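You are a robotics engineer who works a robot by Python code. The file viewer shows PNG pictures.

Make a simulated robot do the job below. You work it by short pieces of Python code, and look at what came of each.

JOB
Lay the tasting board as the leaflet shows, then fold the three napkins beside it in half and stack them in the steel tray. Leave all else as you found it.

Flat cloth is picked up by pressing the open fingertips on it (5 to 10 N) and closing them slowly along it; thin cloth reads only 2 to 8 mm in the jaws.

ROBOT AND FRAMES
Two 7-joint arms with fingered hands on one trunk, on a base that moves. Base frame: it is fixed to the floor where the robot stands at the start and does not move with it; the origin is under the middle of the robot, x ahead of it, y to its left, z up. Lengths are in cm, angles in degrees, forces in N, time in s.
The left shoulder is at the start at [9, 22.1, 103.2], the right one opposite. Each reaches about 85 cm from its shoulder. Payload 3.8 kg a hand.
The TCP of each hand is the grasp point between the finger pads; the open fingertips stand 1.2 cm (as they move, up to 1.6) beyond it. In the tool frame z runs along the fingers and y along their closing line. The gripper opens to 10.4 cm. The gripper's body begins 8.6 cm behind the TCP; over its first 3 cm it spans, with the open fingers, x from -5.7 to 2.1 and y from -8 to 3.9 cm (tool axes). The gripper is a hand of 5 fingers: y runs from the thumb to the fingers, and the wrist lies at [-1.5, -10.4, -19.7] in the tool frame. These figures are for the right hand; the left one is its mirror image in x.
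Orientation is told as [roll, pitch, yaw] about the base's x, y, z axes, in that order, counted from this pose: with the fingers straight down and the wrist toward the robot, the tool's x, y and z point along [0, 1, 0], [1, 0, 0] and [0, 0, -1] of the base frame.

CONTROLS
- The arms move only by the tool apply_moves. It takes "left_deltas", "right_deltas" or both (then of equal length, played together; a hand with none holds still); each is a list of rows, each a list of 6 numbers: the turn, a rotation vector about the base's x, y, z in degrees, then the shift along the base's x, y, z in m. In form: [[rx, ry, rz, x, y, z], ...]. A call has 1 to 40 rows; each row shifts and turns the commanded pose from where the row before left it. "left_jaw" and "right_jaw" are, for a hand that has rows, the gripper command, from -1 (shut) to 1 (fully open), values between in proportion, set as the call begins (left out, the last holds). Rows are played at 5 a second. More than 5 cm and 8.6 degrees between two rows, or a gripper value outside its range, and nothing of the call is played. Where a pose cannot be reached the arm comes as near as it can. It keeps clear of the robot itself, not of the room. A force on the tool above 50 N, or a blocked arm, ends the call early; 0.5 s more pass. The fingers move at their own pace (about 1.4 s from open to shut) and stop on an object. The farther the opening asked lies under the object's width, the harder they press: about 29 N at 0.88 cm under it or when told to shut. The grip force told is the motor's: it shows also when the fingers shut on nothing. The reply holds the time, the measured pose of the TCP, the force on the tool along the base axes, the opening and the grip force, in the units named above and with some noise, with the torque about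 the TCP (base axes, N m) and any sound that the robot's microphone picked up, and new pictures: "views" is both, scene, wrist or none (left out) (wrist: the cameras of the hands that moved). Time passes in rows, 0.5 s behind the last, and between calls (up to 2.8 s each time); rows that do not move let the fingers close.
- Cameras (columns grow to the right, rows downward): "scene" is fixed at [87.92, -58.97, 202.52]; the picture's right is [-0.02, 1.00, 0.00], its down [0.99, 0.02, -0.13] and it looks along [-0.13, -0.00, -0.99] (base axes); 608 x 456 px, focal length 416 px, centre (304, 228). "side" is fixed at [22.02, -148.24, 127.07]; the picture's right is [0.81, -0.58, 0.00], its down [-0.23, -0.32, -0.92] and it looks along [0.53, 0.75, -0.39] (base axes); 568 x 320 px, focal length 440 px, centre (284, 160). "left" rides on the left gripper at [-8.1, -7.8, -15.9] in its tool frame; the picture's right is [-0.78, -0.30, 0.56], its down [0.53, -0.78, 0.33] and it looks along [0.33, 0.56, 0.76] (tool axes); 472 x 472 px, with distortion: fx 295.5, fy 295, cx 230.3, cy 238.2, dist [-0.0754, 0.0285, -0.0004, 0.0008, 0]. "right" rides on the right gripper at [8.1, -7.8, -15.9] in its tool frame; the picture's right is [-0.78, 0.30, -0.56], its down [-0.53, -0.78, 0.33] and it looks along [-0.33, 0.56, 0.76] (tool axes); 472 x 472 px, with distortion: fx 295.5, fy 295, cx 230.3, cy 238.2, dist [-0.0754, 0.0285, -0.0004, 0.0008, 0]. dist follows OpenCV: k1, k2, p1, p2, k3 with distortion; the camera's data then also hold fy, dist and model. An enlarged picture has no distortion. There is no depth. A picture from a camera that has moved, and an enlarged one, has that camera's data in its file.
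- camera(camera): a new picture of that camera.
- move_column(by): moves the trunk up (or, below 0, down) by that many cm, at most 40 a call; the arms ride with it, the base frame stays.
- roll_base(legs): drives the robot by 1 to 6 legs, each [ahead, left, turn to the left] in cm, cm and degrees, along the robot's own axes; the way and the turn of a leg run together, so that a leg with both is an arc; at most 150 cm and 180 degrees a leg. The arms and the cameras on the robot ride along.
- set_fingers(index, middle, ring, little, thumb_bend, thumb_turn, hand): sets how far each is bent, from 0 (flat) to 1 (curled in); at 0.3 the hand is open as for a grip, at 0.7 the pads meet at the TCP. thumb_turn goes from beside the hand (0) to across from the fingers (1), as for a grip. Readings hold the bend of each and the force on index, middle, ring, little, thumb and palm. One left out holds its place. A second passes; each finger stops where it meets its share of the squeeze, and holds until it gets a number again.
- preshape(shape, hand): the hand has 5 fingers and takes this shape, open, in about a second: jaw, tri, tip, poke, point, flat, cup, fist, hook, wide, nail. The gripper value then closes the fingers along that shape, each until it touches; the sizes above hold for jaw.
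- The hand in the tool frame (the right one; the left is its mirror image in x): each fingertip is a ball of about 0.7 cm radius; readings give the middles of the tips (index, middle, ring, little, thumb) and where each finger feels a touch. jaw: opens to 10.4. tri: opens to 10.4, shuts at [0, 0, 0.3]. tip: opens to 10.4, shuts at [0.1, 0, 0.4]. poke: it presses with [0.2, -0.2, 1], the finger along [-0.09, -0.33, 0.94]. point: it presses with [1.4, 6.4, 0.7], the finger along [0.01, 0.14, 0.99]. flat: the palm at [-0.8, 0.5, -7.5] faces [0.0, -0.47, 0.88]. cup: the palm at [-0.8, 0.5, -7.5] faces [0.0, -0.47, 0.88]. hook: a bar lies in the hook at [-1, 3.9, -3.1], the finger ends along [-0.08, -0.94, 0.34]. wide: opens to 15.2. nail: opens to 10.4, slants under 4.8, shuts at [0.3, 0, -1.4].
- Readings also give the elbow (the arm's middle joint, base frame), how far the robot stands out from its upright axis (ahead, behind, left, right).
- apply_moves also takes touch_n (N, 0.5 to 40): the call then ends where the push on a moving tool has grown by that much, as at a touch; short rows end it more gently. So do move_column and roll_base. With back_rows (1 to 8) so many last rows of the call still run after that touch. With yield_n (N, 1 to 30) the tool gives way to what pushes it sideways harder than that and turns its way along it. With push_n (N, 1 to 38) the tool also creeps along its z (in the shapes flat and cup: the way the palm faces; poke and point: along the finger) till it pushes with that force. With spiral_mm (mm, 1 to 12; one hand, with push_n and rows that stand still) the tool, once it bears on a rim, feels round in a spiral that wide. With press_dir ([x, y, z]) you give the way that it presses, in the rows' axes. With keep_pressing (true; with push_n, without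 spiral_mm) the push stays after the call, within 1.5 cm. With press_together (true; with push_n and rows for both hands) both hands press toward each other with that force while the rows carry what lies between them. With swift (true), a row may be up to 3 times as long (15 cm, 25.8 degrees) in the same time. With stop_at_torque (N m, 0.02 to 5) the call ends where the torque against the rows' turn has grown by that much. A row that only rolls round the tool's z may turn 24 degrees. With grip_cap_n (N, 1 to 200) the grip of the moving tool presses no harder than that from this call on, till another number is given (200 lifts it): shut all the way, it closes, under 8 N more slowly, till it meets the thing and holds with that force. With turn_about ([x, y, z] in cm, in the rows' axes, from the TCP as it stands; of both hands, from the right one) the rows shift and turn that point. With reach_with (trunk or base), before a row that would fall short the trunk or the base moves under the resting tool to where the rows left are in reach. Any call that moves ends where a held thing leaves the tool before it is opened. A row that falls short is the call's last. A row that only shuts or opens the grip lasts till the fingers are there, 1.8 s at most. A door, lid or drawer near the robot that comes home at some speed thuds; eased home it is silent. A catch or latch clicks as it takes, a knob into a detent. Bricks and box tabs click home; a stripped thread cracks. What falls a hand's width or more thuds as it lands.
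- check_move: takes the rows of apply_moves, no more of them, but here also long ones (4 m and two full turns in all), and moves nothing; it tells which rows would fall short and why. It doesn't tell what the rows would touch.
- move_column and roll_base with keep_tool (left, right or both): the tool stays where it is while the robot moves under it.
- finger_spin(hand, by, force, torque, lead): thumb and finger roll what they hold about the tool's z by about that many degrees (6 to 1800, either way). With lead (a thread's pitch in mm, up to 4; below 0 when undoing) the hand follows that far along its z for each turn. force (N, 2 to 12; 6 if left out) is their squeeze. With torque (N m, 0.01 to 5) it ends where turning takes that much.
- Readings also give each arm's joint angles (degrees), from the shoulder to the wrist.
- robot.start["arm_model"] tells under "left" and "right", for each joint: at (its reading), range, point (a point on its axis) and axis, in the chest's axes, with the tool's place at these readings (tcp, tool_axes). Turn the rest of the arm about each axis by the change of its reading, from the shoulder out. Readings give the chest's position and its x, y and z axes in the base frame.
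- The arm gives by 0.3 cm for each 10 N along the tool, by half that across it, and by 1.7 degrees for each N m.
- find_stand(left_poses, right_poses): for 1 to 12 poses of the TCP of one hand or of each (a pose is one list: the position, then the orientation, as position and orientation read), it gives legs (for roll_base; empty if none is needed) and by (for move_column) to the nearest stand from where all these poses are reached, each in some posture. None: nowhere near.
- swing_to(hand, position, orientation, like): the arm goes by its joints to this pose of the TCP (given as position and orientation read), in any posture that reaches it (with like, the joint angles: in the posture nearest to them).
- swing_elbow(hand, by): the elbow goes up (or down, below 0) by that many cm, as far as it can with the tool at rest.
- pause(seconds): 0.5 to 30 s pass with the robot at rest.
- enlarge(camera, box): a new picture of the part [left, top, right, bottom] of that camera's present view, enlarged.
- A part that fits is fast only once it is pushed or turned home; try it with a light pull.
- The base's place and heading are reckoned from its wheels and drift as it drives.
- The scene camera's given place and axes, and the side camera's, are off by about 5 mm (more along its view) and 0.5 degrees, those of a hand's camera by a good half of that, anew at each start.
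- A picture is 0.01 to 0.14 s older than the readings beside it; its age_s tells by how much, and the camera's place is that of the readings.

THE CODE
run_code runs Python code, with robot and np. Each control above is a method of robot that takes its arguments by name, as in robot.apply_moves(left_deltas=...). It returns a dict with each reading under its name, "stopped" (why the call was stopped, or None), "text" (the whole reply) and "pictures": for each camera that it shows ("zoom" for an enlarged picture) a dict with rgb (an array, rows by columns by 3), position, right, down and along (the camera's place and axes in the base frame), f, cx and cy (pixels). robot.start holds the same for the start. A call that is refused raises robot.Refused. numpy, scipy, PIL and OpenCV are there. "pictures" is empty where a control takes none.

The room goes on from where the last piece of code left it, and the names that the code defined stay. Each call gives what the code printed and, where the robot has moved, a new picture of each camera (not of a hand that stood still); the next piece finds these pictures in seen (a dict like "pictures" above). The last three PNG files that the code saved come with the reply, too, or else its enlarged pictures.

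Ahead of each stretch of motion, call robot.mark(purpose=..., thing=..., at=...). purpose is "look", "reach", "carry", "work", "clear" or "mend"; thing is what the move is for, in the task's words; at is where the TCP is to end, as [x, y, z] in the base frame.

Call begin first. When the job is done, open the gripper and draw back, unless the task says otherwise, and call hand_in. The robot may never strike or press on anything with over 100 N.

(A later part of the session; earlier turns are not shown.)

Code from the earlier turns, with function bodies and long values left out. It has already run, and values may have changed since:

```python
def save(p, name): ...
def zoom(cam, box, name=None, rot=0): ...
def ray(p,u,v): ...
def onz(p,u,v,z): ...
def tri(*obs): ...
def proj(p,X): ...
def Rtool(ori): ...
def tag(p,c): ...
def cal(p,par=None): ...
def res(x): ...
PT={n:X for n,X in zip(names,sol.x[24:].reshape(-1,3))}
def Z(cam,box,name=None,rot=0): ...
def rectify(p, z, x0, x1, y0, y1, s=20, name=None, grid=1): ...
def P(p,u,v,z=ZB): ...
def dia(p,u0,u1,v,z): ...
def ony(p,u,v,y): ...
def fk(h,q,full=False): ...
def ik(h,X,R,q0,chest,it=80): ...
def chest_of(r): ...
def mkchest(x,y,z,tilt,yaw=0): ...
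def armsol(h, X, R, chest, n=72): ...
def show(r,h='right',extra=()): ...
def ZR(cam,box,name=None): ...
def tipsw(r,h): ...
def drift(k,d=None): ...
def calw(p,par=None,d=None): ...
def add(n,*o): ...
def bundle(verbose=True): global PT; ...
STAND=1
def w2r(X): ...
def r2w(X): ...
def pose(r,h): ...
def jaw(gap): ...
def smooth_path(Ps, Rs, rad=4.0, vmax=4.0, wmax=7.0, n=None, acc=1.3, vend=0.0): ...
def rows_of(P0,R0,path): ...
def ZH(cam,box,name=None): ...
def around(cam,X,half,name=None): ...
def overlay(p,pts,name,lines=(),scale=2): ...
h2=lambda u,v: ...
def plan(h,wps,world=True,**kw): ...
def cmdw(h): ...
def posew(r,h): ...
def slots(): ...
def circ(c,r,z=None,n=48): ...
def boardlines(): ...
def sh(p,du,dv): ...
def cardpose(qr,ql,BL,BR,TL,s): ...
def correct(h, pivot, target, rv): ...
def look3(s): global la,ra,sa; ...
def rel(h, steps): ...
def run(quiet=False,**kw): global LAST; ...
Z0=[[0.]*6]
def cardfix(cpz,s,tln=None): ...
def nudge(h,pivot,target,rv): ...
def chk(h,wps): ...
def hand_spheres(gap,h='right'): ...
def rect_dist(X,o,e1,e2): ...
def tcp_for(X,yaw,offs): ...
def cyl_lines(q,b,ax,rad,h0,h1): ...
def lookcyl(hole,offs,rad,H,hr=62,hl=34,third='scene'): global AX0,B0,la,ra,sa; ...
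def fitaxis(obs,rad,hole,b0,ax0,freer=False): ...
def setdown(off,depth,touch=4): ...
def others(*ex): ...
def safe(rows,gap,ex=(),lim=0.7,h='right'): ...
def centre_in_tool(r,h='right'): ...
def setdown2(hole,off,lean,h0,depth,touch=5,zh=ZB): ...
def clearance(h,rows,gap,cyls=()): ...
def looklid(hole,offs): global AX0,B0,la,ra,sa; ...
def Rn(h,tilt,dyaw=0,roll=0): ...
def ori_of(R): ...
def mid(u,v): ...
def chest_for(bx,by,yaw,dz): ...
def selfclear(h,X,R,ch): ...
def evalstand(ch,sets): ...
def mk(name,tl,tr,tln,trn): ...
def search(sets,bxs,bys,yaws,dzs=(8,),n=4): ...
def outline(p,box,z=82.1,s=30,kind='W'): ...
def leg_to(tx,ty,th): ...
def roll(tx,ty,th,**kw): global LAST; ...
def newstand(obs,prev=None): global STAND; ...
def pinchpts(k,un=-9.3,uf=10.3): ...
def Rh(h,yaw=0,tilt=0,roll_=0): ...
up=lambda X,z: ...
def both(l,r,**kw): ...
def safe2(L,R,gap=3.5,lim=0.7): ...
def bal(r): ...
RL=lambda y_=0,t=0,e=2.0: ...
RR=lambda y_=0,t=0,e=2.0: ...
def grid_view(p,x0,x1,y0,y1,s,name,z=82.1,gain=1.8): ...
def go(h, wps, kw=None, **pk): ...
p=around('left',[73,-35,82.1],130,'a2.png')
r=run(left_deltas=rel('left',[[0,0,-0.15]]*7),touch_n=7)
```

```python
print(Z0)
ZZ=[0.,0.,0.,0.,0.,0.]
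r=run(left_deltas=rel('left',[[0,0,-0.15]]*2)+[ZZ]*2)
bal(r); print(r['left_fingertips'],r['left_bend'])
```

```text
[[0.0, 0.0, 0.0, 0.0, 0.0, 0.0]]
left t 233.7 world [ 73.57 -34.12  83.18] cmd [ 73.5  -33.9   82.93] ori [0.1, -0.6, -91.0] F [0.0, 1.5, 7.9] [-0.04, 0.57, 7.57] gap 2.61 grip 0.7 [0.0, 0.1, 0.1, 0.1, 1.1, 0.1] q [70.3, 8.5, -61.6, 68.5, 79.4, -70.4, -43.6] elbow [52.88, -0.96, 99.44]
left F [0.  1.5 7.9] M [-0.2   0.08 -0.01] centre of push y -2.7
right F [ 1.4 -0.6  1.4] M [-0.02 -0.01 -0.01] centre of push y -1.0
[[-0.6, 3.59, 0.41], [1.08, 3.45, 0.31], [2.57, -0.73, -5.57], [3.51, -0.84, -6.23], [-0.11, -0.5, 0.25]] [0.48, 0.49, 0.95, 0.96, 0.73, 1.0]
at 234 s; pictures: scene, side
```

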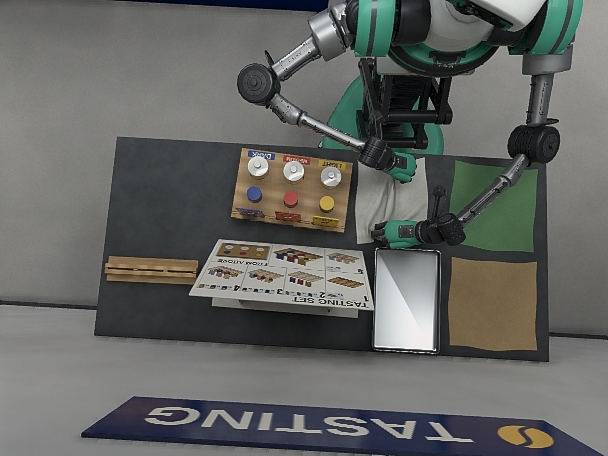

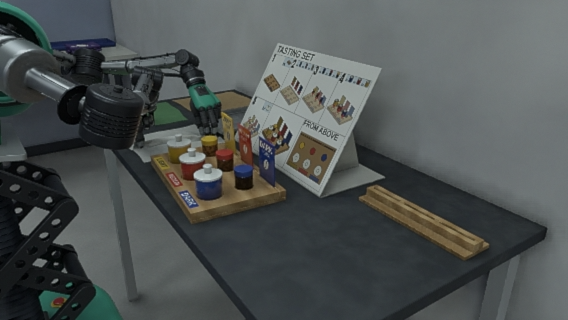

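```python
r=run(left_deltas=rel('left',[[-0.25,0,0,0,0,0]])+[ZZ]*1)
bal(r)
r=robot.set_fingers(hand='left',index=0.61,middle=0.62); LAST=r
bal(r); print(r['left_fingertips'],r['left_bend'],r['left_finger forces'],r2w(r['left_position']),r['stopped'])
p=around('left',[73,-35,82.1],90,'a2.png')
```

```text
left t 234.6 world [ 73.6  -34.13  83.22] cmd [ 73.5  -33.9   82.93] ori [0.1, -0.6, -91.0] F [-0.1, 2.5, 6.9]  gap 2.89 grip 3.4 [0.0, 0.1, 0.1, 0.0, 6.6, 0.1] q [70.3, 8.4, -61.5, 68.5, 79.4, -70.4, -43.7] elbow [52.77, -1.09, 99.44]
left F [-0.1  2.5  6.9] M [ 0.1   0.01 -0.01] centre of push y 1.1
right F [0.4 0.3 0.1] M [-0.03  0.04  0.02] centre of push y -3.3
left F [-0.4 -1.6  7.2] M [-0.13  0.08  0.01] centre of push y -1.6
right F [1.2 0.2 1.5] M [ 0.02  0.   -0.01] centre of push y 1.2
[[-0.68, 2.02, 0.37], [1.11, 1.76, 0.36], [2.57, -0.73, -5.57], [3.51, -0.84, -6.23], [-0.04, -0.83, 0.25]] [0.59, 0.62, 0.95, 0.96, 0.7, 1.0] [0.1, 0.0, 0.0, 0.0, 0.6, 0.0] [ 73.48 -34.21  83.15] None
at 236 s; pictures: scene, left, side, a2.png
```

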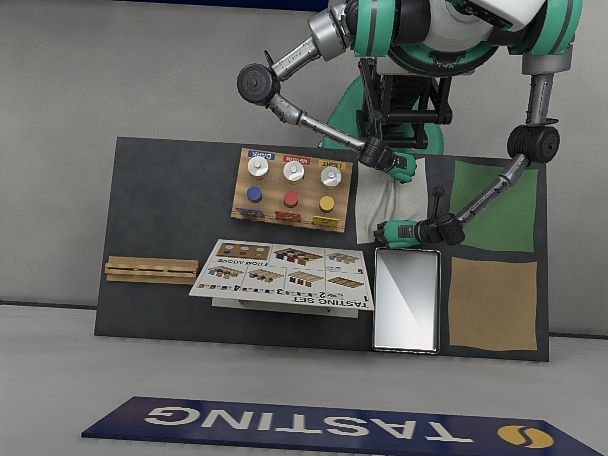

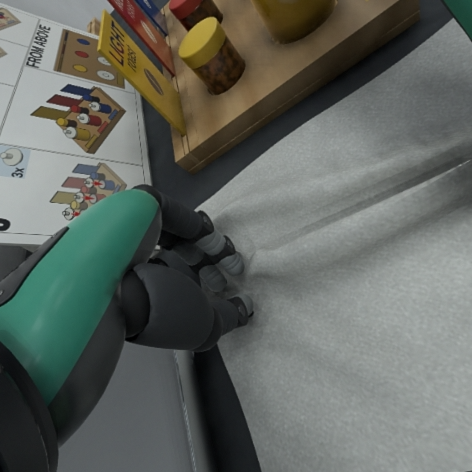

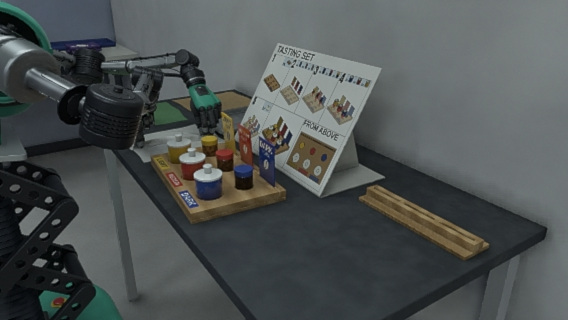

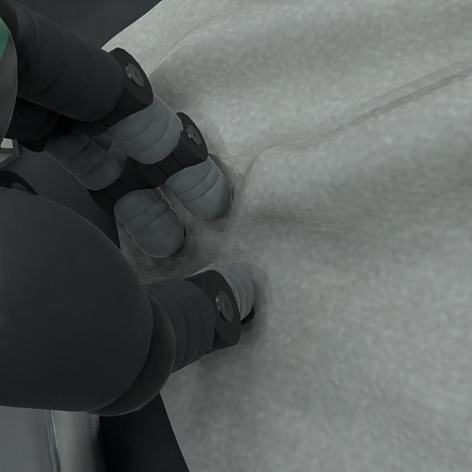

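```python
r=robot.set_fingers(hand='left',index=0.8,middle=0.8); LAST=r
bal(r); print(r['left_fingertips'],r['left_bend'],r['left_finger forces'],r['left_finger_gap'],r['left_grip_force'],r2w(r['left_position']),r['stopped'])
p=around('left',[73,-34,82.1],70,'a2.png')
ZR('scene',[345,145,455,255],'a1.png')
```

```text
left F [ 0.2 -1.6  5.6] M [0.04 0.   0.02] centre of push y 1.0
right F [0.1 0.  2. ] M [-0.02 -0.01  0.  ] centre of push y -1.0
[[-0.53, -0.18, -0.43], [1.03, -0.73, -1.42], [2.57, -0.73, -5.57], [3.51, -0.84, -6.23], [0.01, -0.85, 0.36]] [0.74, 0.78, 0.95, 0.96, 0.69, 1.0] [0.0, 0.0, 0.0, 0.1, 15.5, 0.1] 0.0 7.3 [ 73.52 -34.17  83.1 ] None
at 237 s; pictures: scene, left, side, a2.png, a1.png
```

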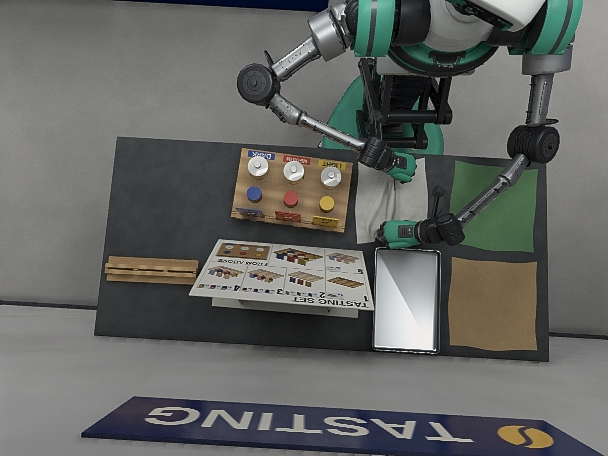

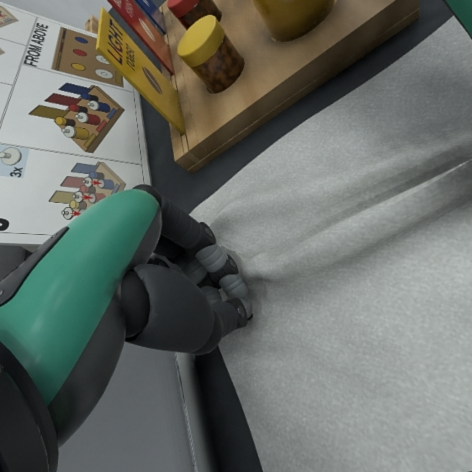

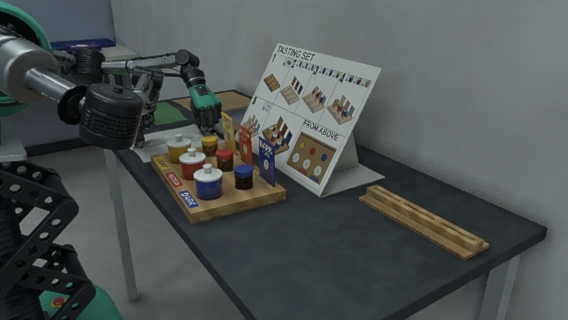

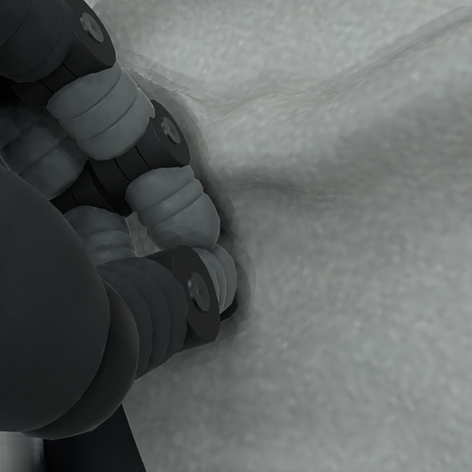

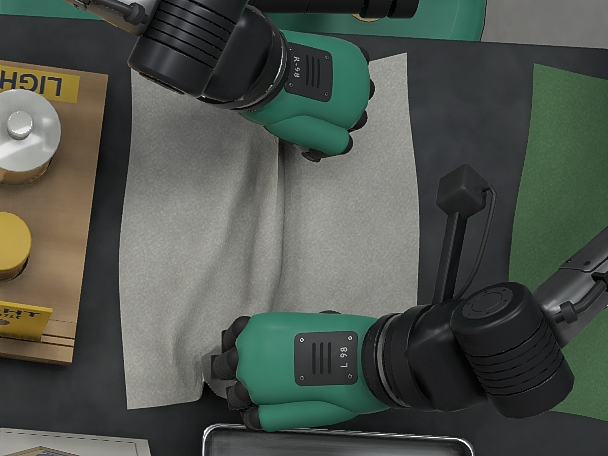

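```python
robot.mark(purpose='work',thing='white napkin',at=[73.5,-33.9,86.2])
r=run(left_deltas=rel('left',[[0,0,0.5],[0,0,1],[0,0,1],[0,0,0.7]]),right_deltas=rel('right',[[0,0,0.4],[0,0,1],[0,0,1],[0,0,0.6]]))
print(r['left_fingertips'],r['right_fingertips'])
p=around('left',[73,-34,83.1],110,'a2.png')
p=around('right',[55,-32.4,83.5],110,'a3.png')
ZR('scene',[345,145,455,255],'a1.png')
```

```text
left t 238.6 world [ 73.44 -33.91  86.15] cmd [ 73.5  -33.9   86.13] ori [0.0, -0.5, -91.0] F [-0.5, 0.7, -0.2]  gap 0.11 grip 0.1 [0.0, 0.0, 0.0, 0.1, 0.0, 0.0] q [72.2, 9.1, -60.3, 71.3, 79.8, -73.1, -40.9] elbow [52.99, -0.72, 100.29]
right t 238.6 world [ 55.22 -32.4   86.59] cmd [ 55.1  -32.33  86.24] ori [-0.4, 0.3, 87.1] F [-0.3, 0.3, 0.0]  gap 0.02 grip 14.4 [0.0, 0.1, 0.0, 0.1, 0.0, 0.0] q [64.4, 63.7, -65.6, 132.1, 88.9, -60.4, -26.3] elbow [39.8, -71.79, 104.82]
[[-0.48, -0.64, -0.86], [0.98, -0.87, -1.59], [2.57, -0.73, -5.57], [3.51, -0.84, -6.23], [0.01, -1.34, 0.41]] [[0.93, 0.36, 0.45], [-1.01, 0.16, 0.36], [-2.48, -0.35, -6.5], [-3.75, -0.58, -7.06], [-0.04, -0.69, 0.4]]
at 239 s; pictures: scene, right, left, side, a2.png, a3.png, a1.png
```

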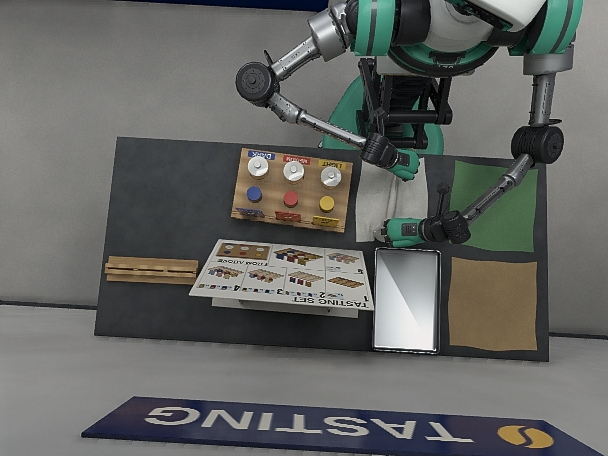

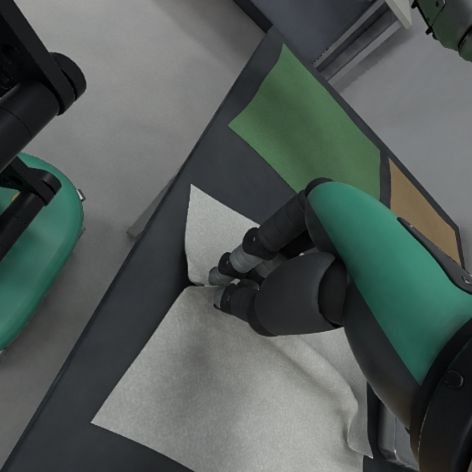

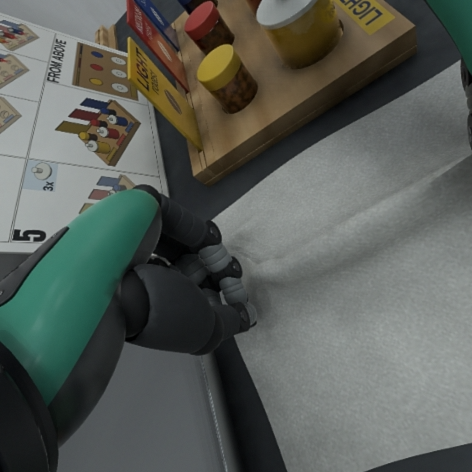

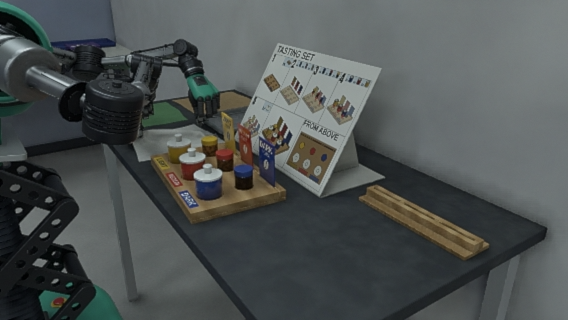

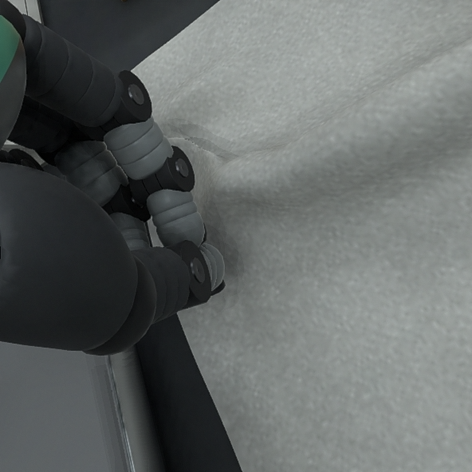

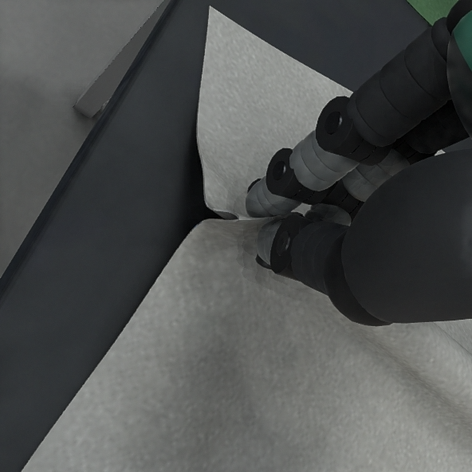

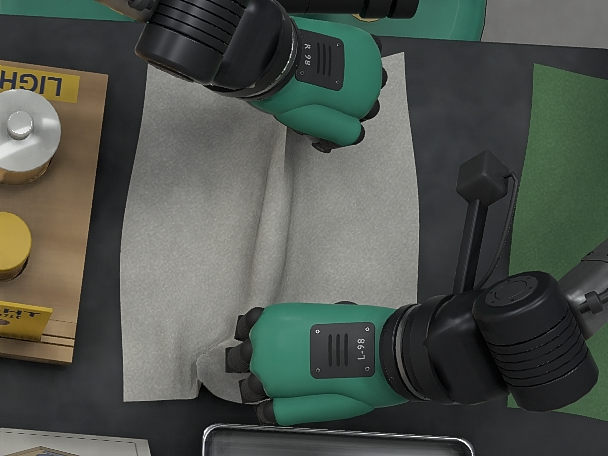

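```python
p=around('left',[72,-32,82.1],200,'a2.png')
grid_view(p,58,80,-46,-20,34,'g.png')
p=ZR('scene',[345,145,455,255])
grid_view(p,50,80,-47,-19,26,'g2.png',gain=1.5)
```

```text
at 239 s; pictures: a2.png, g.png, g2.png
```

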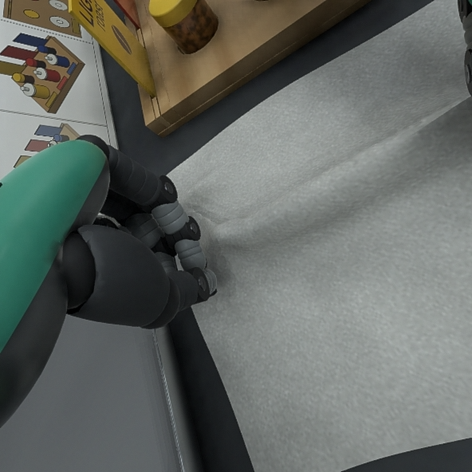

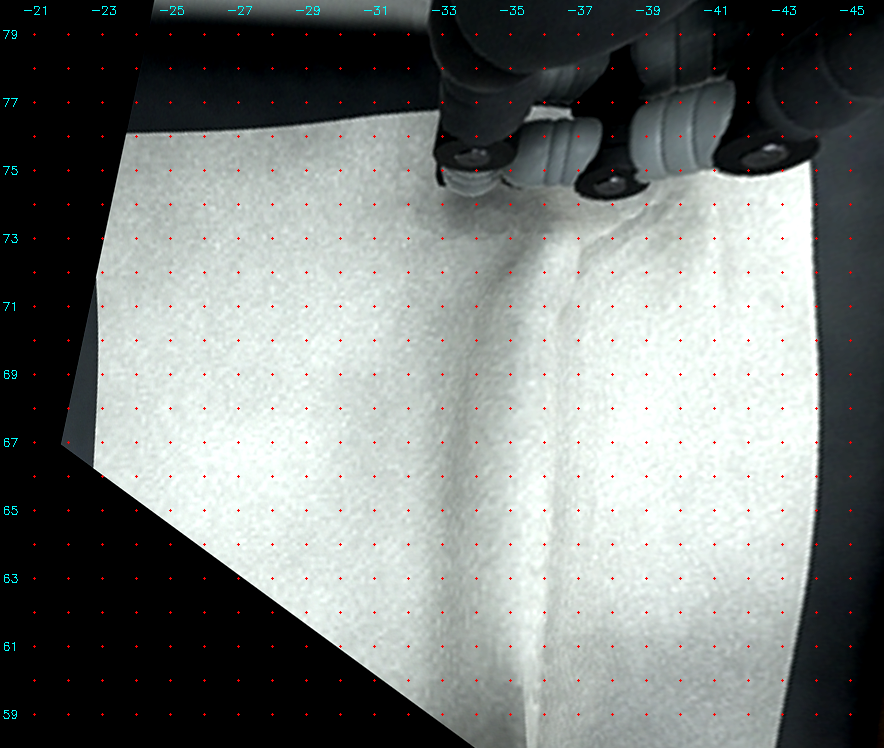

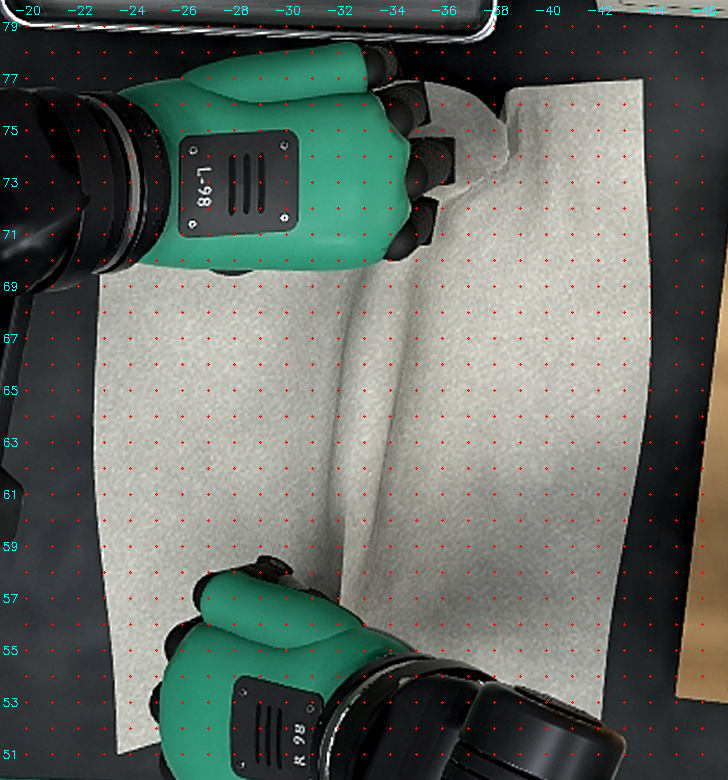

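```python
robot.mark(purpose='mend',thing='white napkin',at=[73.2,-34.3,83.4])
r=run(left_deltas=plan('left',[((73.2,-34.3,86.3),Rh('left',0,0,0))],n=5),left_jaw=1,grip_cap_n=15)
print(r['left_shape'],r['left_fingertips'])
r=go('left',[((73.2,-34.3,84.0),Rh('left',0,0,0))])
print(r['left_shape'],r['left_fingertips'])
p=around('left',[73,-35,83.1],130,'a2.png')
ZR('scene',[345,145,455,255],'a1.png')
```

```text
left t 244.6 world [ 73.21 -34.25  86.2 ] cmd [ 73.2 -34.3  86.3] ori [0.0, 0.0, -91.0] F [0.1, 0.5, 0.1]  gap 9.69 grip 0.1 [0.0, 0.0, 0.0, 0.0, 0.0, 0.0] q [72.6, 8.3, -60.6, 70.8, 79.4, -73.4, -40.3] elbow [53.39, -1.1, 100.65]
tri [[-0.85, 5.68, 0.35], [0.91, 5.91, 0.37], [2.57, -0.73, -5.57], [3.51, -0.84, -6.23], [0.06, -5.95, 0.16]]
left t 245.8 world [ 73.31 -34.4   83.94] cmd [ 73.2 -34.3  84. ] ori [0.0, 0.0, -91.0] F [0.4, -0.6, -0.7]  gap 9.69 grip 0.1 [0.1, 0.0, 0.0, 0.1, 0.0, 0.0] q [70.7, 7.9, -61.3, 69.4, 78.5, -71.5, -42.0] elbow [53.12, -1.18, 99.54]
tri [[-0.85, 5.68, 0.35], [0.91, 5.91, 0.37], [2.57, -0.73, -5.57], [3.51, -0.84, -6.23], [0.06, -5.95, 0.16]]
at 246 s; pictures: scene, left, side, a2.png, a1.png
```

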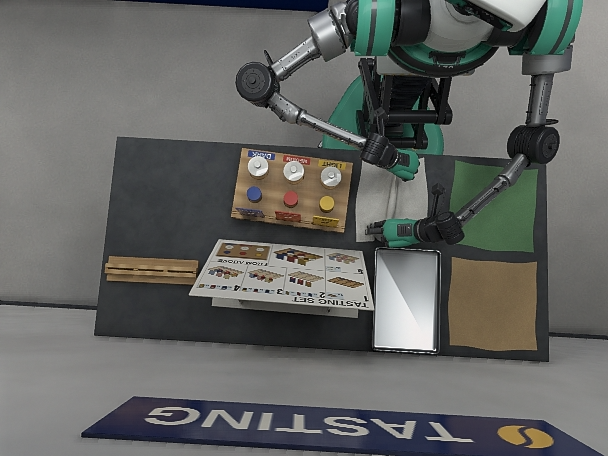

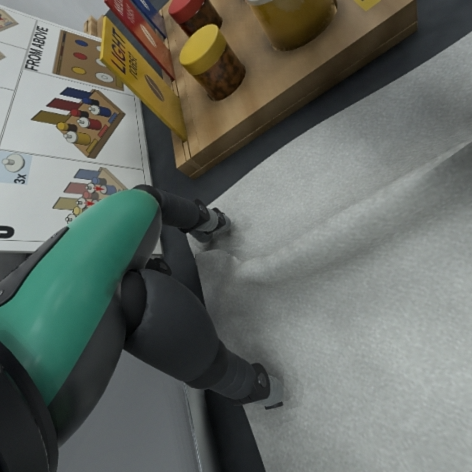

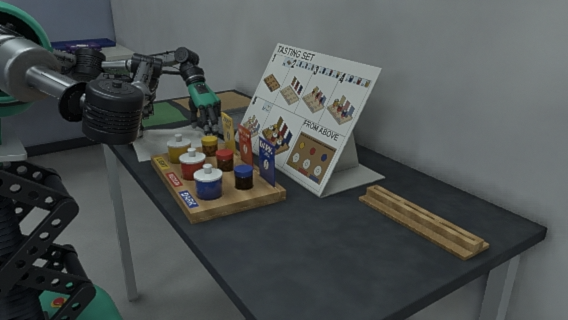

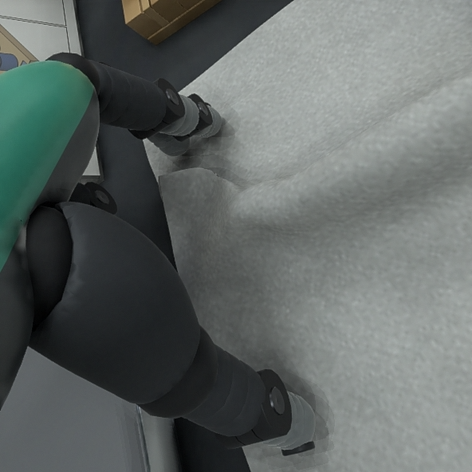

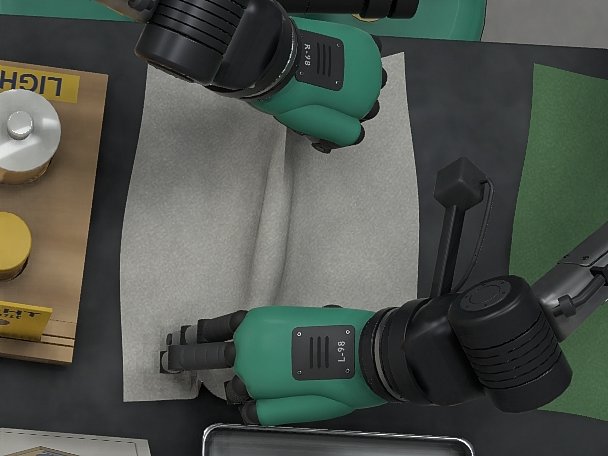

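```python
robot.mark(purpose='work',thing='white napkin',at=[73.1,-33.5,83.5])
r=run(left_deltas=rel('left',[[-0.05,0.1,-0.25],[-0.05,0.3,-0.15],[0,0.4,-0.05]]))
bal(r)
if abs(r['left_force'][2])<1.5:
    r=run(left_deltas=[ZZ]*8,left_jaw=-1,grip_cap_n=15)
    bal(r); print(r['left_fingertips'])
p=around('left',[73,-33.5,83.1],90,'a2.png')
ZR('scene',[345,145,455,255],'a1.png')
```

```text
left t 247.4 world [ 73.01 -33.72  83.44] cmd [ 73.1  -33.5   83.55] ori [0.0, -0.1, -91.0] F [-0.2, -0.5, -0.7]  gap 9.69 grip 0.1 [0.0, 0.0, 0.0, 0.1, 0.0, 0.0] q [69.7, 9.5, -61.2, 71.2, 78.4, -71.4, -42.0] elbow [52.41, -0.56, 99.45]
left F [-0.2 -0.5 -0.7] M [-0.04  0.03 -0.04] centre of push y -3.5
right F [0.  0.8 0.6] M [0.03 0.   0.  ] centre of push y 2.1
left t 252.9 world [ 73.1  -33.58  83.44] cmd [ 73.1  -33.5   83.55] ori [0.0, 0.0, -91.0] F [0.2, -1.1, 1.4] [-0.07, -0.03, 0.28] gap 0.0 grip 14.8 [0.0, 0.0, 0.0, 0.0, 0.1, 0.0] q [69.8, 9.4, -61.2, 71.1, 78.5, -71.5, -42.0] elbow [52.41, -0.56, 99.45]
left F [ 0.2 -1.1  1.4] M [-0.01  0.   -0.05] centre of push y 0.2
right F [-0.1  0.5  0.4] M [ 0.01 -0.01  0.02] centre of push y 0.4
[[-0.8, 0.23, 0.36], [0.64, 0.17, 0.42], [2.43, -0.71, -6.48], [3.65, -0.64, -6.88], [-0.08, -0.89, 0.38]]
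at 253 s; pictures: scene, left, side, a2.png, a1.png
```

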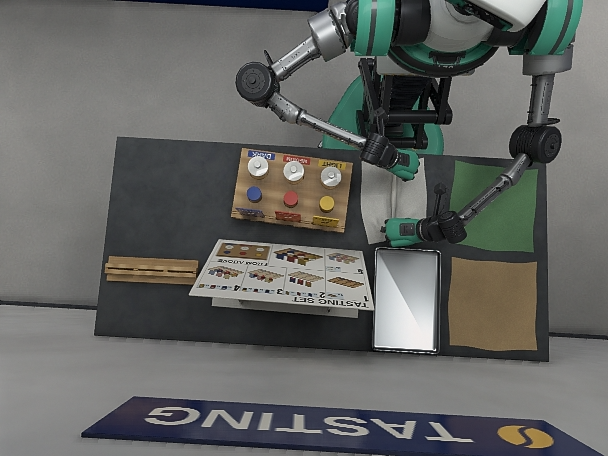

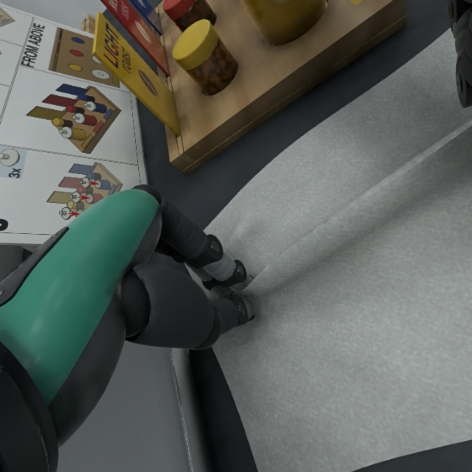

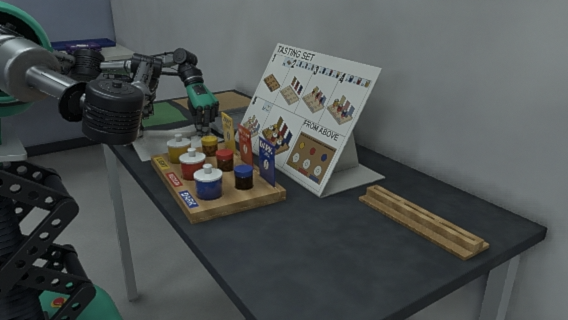

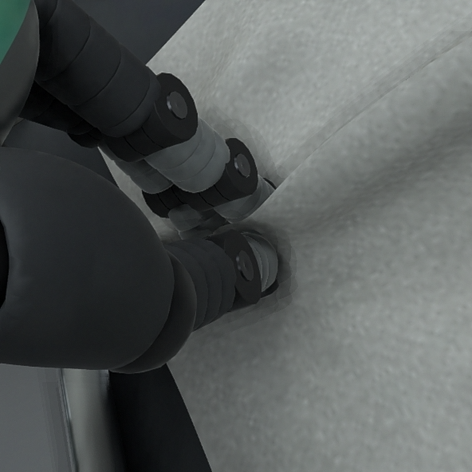

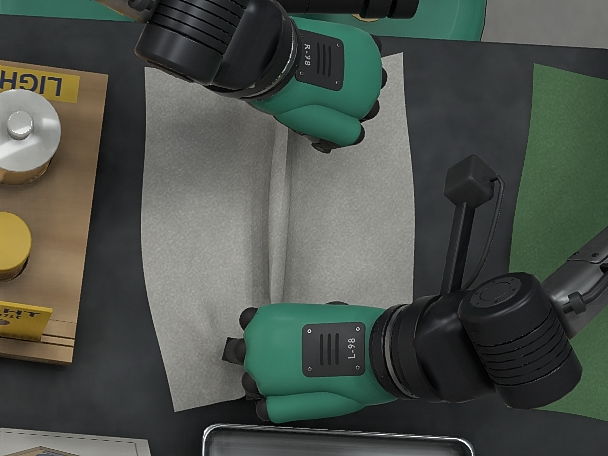

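```python
robot.mark(purpose='work',thing='white napkin',at=[73.6,-32.5,90])
L,R=both([[73.2,-33.4,85.5],[73.6,-32.6,90.2]],[[55.0,-32.3,87.5],[54.8,-32.3,90.0]],vmax=1.6)
r=run(left_deltas=L,right_deltas=R)
p=around('left',[71,-33,86],200,'a2.png')
p=around('right',[56,-32.4,86],200,'a3.png')
ZR('scene',[345,145,455,255],'a1.png')
```

```text
left t 254.5 world [ 73.59 -32.86  90.16] cmd [ 73.6 -32.6  90.2] ori [-0.1, -0.1, -91.0] F [-2.8, -0.3, -1.5]  gap 0.0 grip 15.0 [0.0, 0.1, 0.0, 0.0, 0.0, 0.0] q [75.0, 10.0, -57.6, 73.2, 80.8, -77.9, -38.8] elbow [53.64, -0.04, 101.85]
right t 254.5 world [ 55.07 -32.42  90.22] cmd [ 54.8 -32.3  90. ] ori [-0.6, 0.3, 87.2] F [1.4, 0.4, 0.0]  gap 0.02 grip 15.3 [0.0, 0.1, 0.0, 0.0, 0.0, 0.0] q [67.8, 63.9, -62.0, 133.7, 93.3, -64.2, -23.8] elbow [40.37, -72.0, 106.14]
at 255 s; pictures: scene, right, left, side, a2.png, a3.png, a1.png
```

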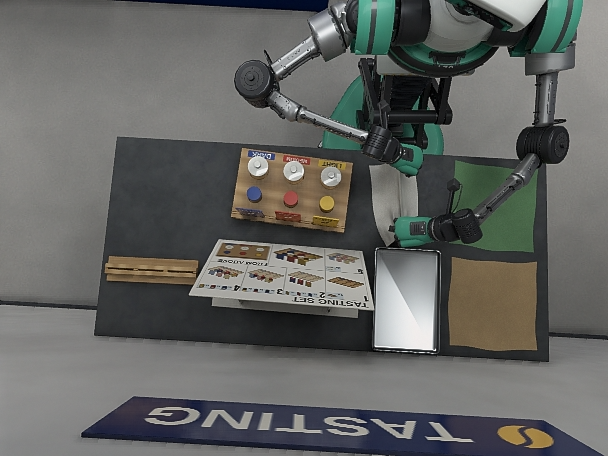

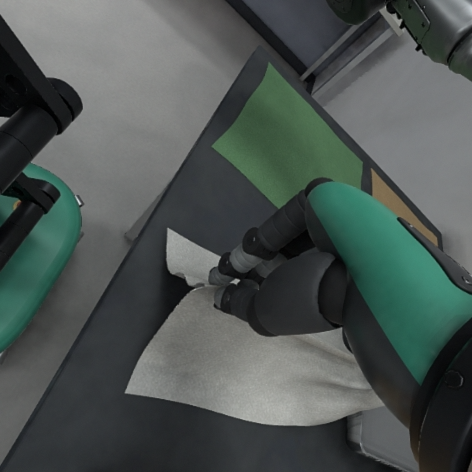

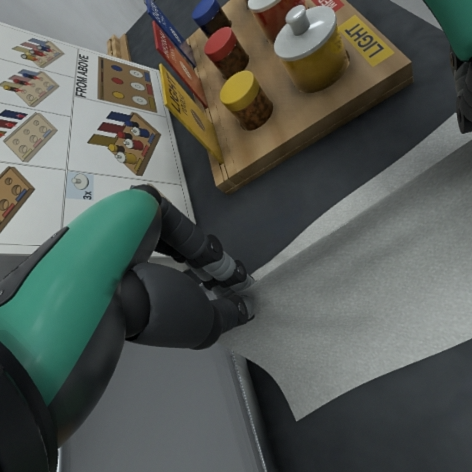

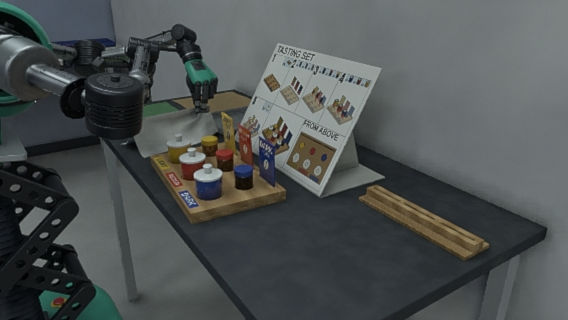

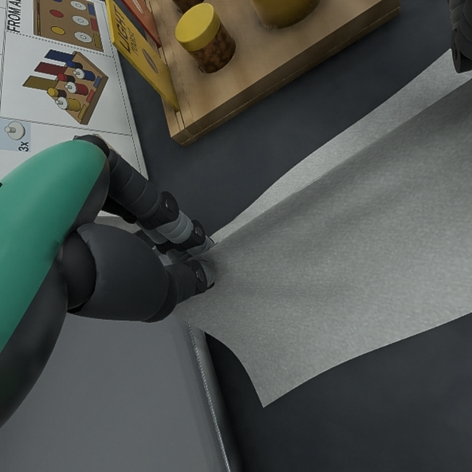

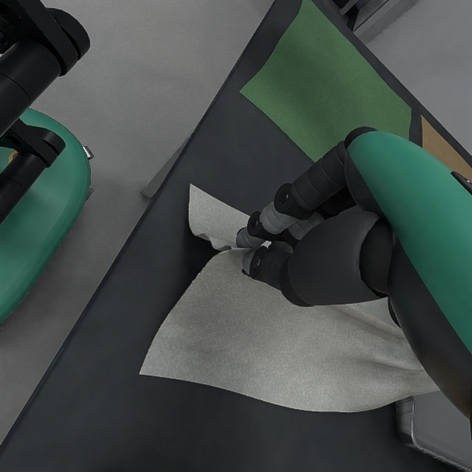

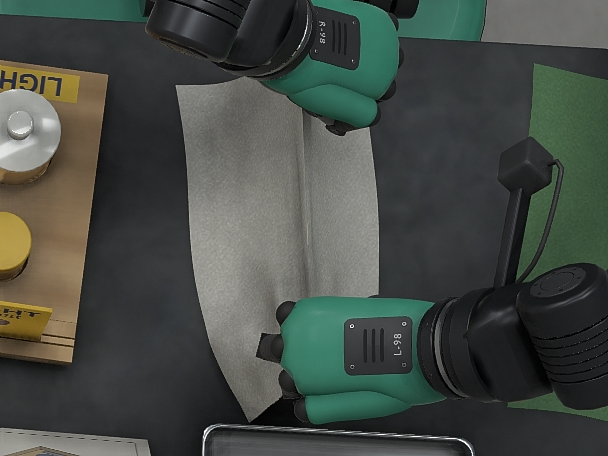

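```python
robot.mark(purpose='work',thing='white napkin',at=[73.3,-32.3,98])
L,R=both([[73.3,-32.3,98.0]],[[54.9,-32.3,97.8]],vmax=2.0)
r=run(left_deltas=L,right_deltas=R)
around('side',[64,-32.3,91],60,'a1.png')
p=around('left',[71,-32.3,90],200,'a2.png')
p=around('right',[58,-32.3,90],200,'a3.png')
```

```text
left t 256.1 world [ 73.39 -32.52  98.03] cmd [ 73.3 -32.3  98. ] ori [0.0, -0.1, -91.0] F [-1.3, -0.1, -0.4]  gap 0.0 grip 14.5 [0.0, 0.0, 0.0, 0.0, 0.1, 0.0] q [82.4, 9.6, -55.2, 73.7, 84.6, -83.6, -34.4] elbow [54.83, -0.32, 105.74]
right t 256.1 world [ 54.99 -32.58  97.87] cmd [ 54.9 -32.3  97.8] ori [-0.5, 0.3, 87.2] F [0.9, -0.7, 0.1]  gap 0.02 grip 15.1 [0.1, 0.1, 0.0, 0.0, 0.0, 0.0] q [75.6, 61.9, -54.8, 133.1, 102.8, -72.7, -19.3] elbow [42.02, -71.4, 107.83]
at 257 s; pictures: scene, right, left, side, a1.png, a2.png, a3.png
```

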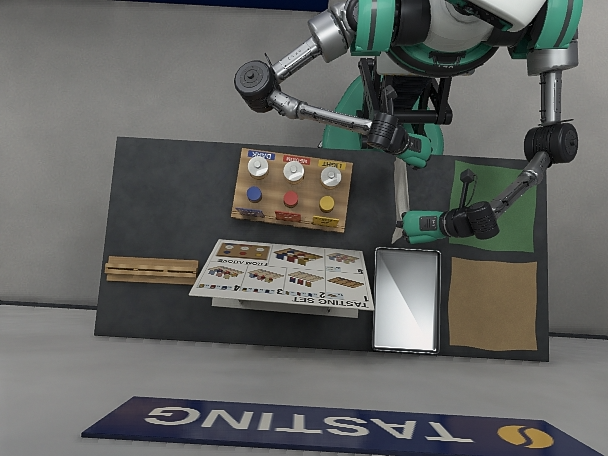

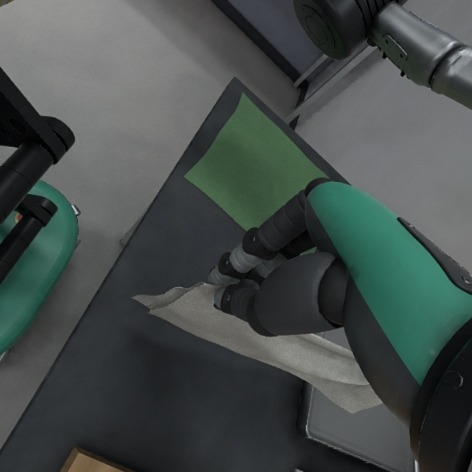

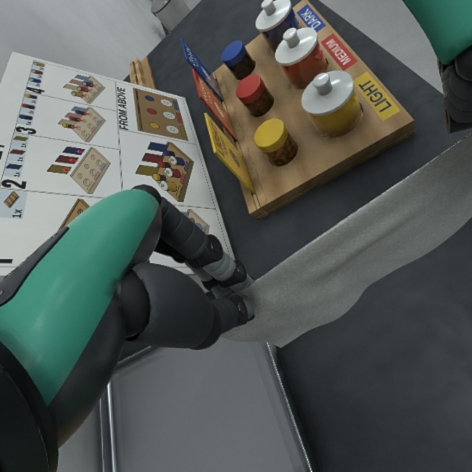

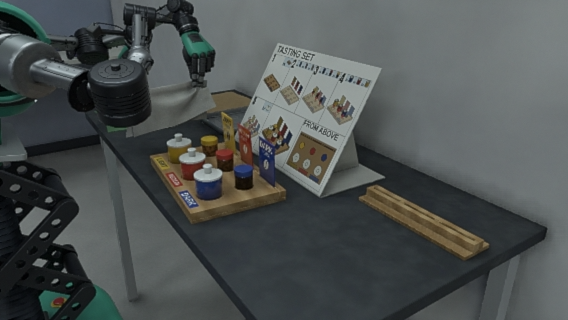

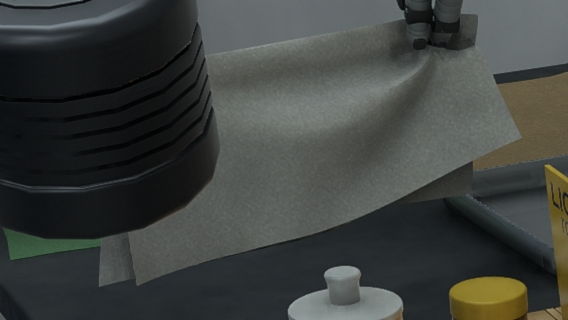

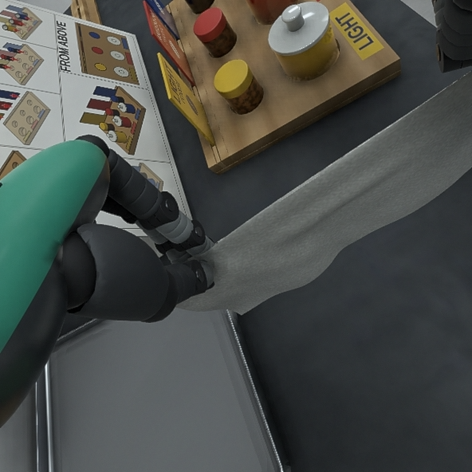

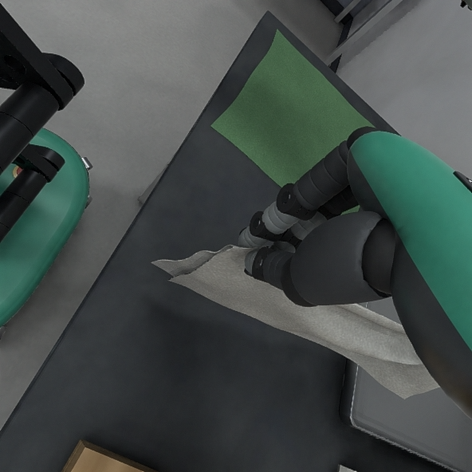

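```python
robot.mark(purpose='carry',thing='white napkin',at=[88.3,-33.5,98])
r=roll(36,-26,0)
print(r['text'])
print(list(PT.keys()))
```

```text
leg [15.7 -1.4 -1.1] now [36.44, -26.28, -1.2] None [('left', array([ 89.06, -36.02,  98.  ]), [89.48, -35.85, 98.05]), ('right', array([ 70.67, -35.27,  97.8 ]), [71.22, -35.14, 97.96])]
time: 259.2
left_position: [89.48, -35.85, 98.05]
left_orientation: [0.0, -0.1, -91.9]
left_force: [-1.3, 0.5, 0.0]
left_moment: [0.0, -0.01, 0.02]
left_finger_gap: 0.0
left_grip_force: 15.4
left_shape: tri
left_bend: [0.7, 0.71, 1.0, 1.0, 0.7, 1.0]
left_finger forces: [0.0, 0.0, 0.0, 0.1, 0.1, 0.1]
left_fingertips: [[-0.8, 0.23, 0.36], [0.64, 0.17, 0.42], [2.51, -0.48, -6.56], [3.67, -0.43, -6.98], [-0.08, -0.89, 0.38]]
left_joint angles: [82.5, 9.5, -55.2, 73.6, 84.6, -83.6, -34.5]
left_elbow: [71.34, -2.41, 105.53]
right_position: [71.22, -35.14, 97.96]
right_orientation: [-0.5, 0.3, 86.3]
right_force: [1.7, -0.3, 0.2]
right_moment: [0.01, 0.0, 0.0]
right_finger_gap: 0.02
right_grip_force: 15.2
right_shape: tri
right_bend: [0.69, 0.71, 1.0, 1.0, 0.7, 1.0]
right_finger forces: [0.0, 0.0, 0.0, 0.1, 0.0, 0.1]
right_fingertips: [[0.93, 0.36, 0.45], [-1.01, 0.16, 0.36], [-2.48, -0.35, -6.5], [-3.75, -0.58, -7.06], [-0.04, -0.69, 0.4]]
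right_joint angles: [75.6, 61.8, -54.8, 133.1, 102.8, -72.7, -19.2]
right_elbow: [56.94, -73.48, 107.69]
trunk travel left (down, up): [-20.6, 25.1]
robot x, y, heading: [36.44, -26.28, -1.2]
stands out: [59.6, 36.7, 35.7, 53.9]
chest position: [38.53, -26.26, 113.19]
chest axes: [[0.9864, -0.0168, -0.1634], [0.0169, 0.9999, -0.0003], [0.1634, -0.0024, 0.9866]]
['board near-right top', 'board near-left top', 'board far-left top', 'board far-right top', 'blue cup top', 'yellow cup top', 'blue jar top', 'yellow jar top', 'lidA knob', 'lidB knob', 'red cup top', 'red jar top', 'red card TR', 'red card TL', 'yellow card TR', 'yellow card TL', 'blue card TR', 'blue card TL', 'table far right', 'W nl', 'W nr', 'W fl', 'W fr', 'G nr', 'G nl', 'G fl', 'G fr', 'B nr', 'B nl', 'B fl', 'B fr', 'T nl', 'T fl', 'lidC knob', 'board h jar blue', 'board h jar red', 'board h jar yellow', 'board h cup red', 'board h cup blue']
at 259 s; pictures: scene, right, left, side
```

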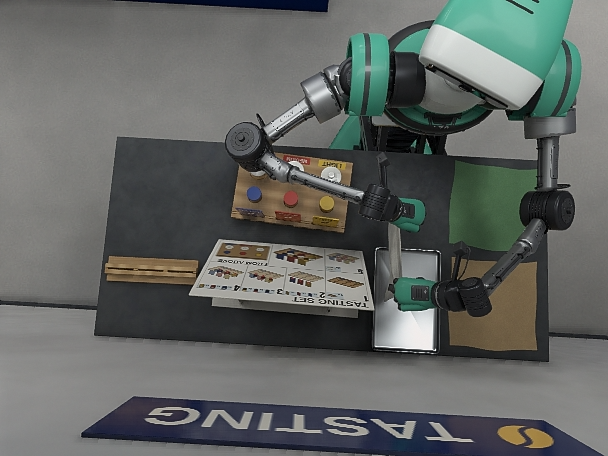

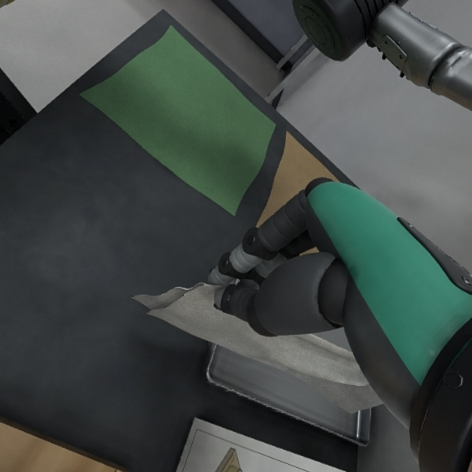

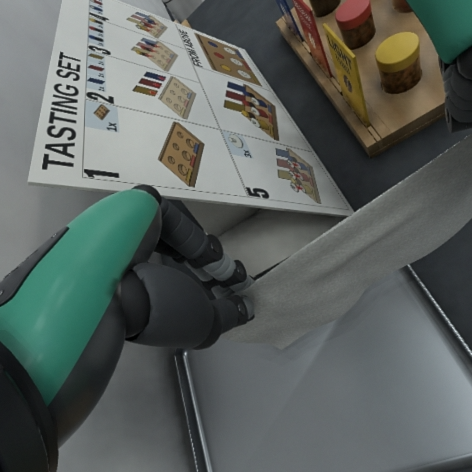

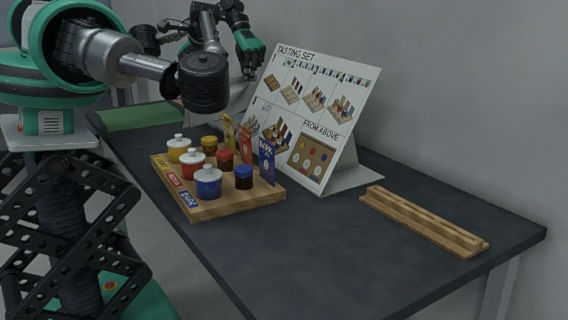

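```python
pl=tag(seen['left'],'left'); pr=tag(seen['right'],'right'); pl['stand']=STAND; pr['stand']=STAND
for p,names in((pl,['yellow cup top','red cup top','board far-left top','yellow card TL','yellow card TR']),(pr,['G nr','G nl','G fl','G fr','B nl'])):
    for n in names: print(n,np.round(PT[n],2),np.round(proj(calw(p),PT[n])[0],1))
zl=ZH('left',[300,0,460,160],'a1.png'); zr=ZH('right',[70,10,290,230],'a2.png')
for p,names in((zl,['yellow cup top','red cup top','board far-left top','yellow card TL','yellow card TR']),(zr,['G nr','G nl','G fl','G fr','B nl'])):
    for n in names: print(n,np.round(proj(calw(p),PT[n])[0],1))
```

```text
yellow cup top [  64.79 -107.83   87.76] [238.4 -54.1]
red cup top [  97.6  -110.89   87.76] [133.5  53.7]
board far-left top [ 74.54 -47.57  84.33] [365.9 148.7]
yellow card TL [ 86.08 -99.11  93.81] [154.7  10.7]
yellow card TR [  85.85 -106.03   93.8 ] [150.5   0.4]
G nr [ 51.68 -14.06  82.09] [82.  95.3]
G nl [53.84 10.79 82.11] [172.7  25.1]
G fl [78.89  8.19 82.09] [277.2 124.6]
G fr [ 76.73 -16.43  82.1 ] [235.9 215.7]
B nl [81.61  9.06 82.1 ] [288.  130.6]
yellow cup top [-165.7 -157. ]
red cup top [-465.4  163. ]
board far-left top [192.5 438.7]
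yellow card TL [-406.3   35.7]
yellow card TR [-419.1    4.5]
G nr [ 29.3 185.4]
G nl [220.5  36.7]
G fl [439.9 252.5]
G fr [354.7 441. ]
B nl [462.2 265. ]
at 260 s; pictures: a1.png, a2.png
```

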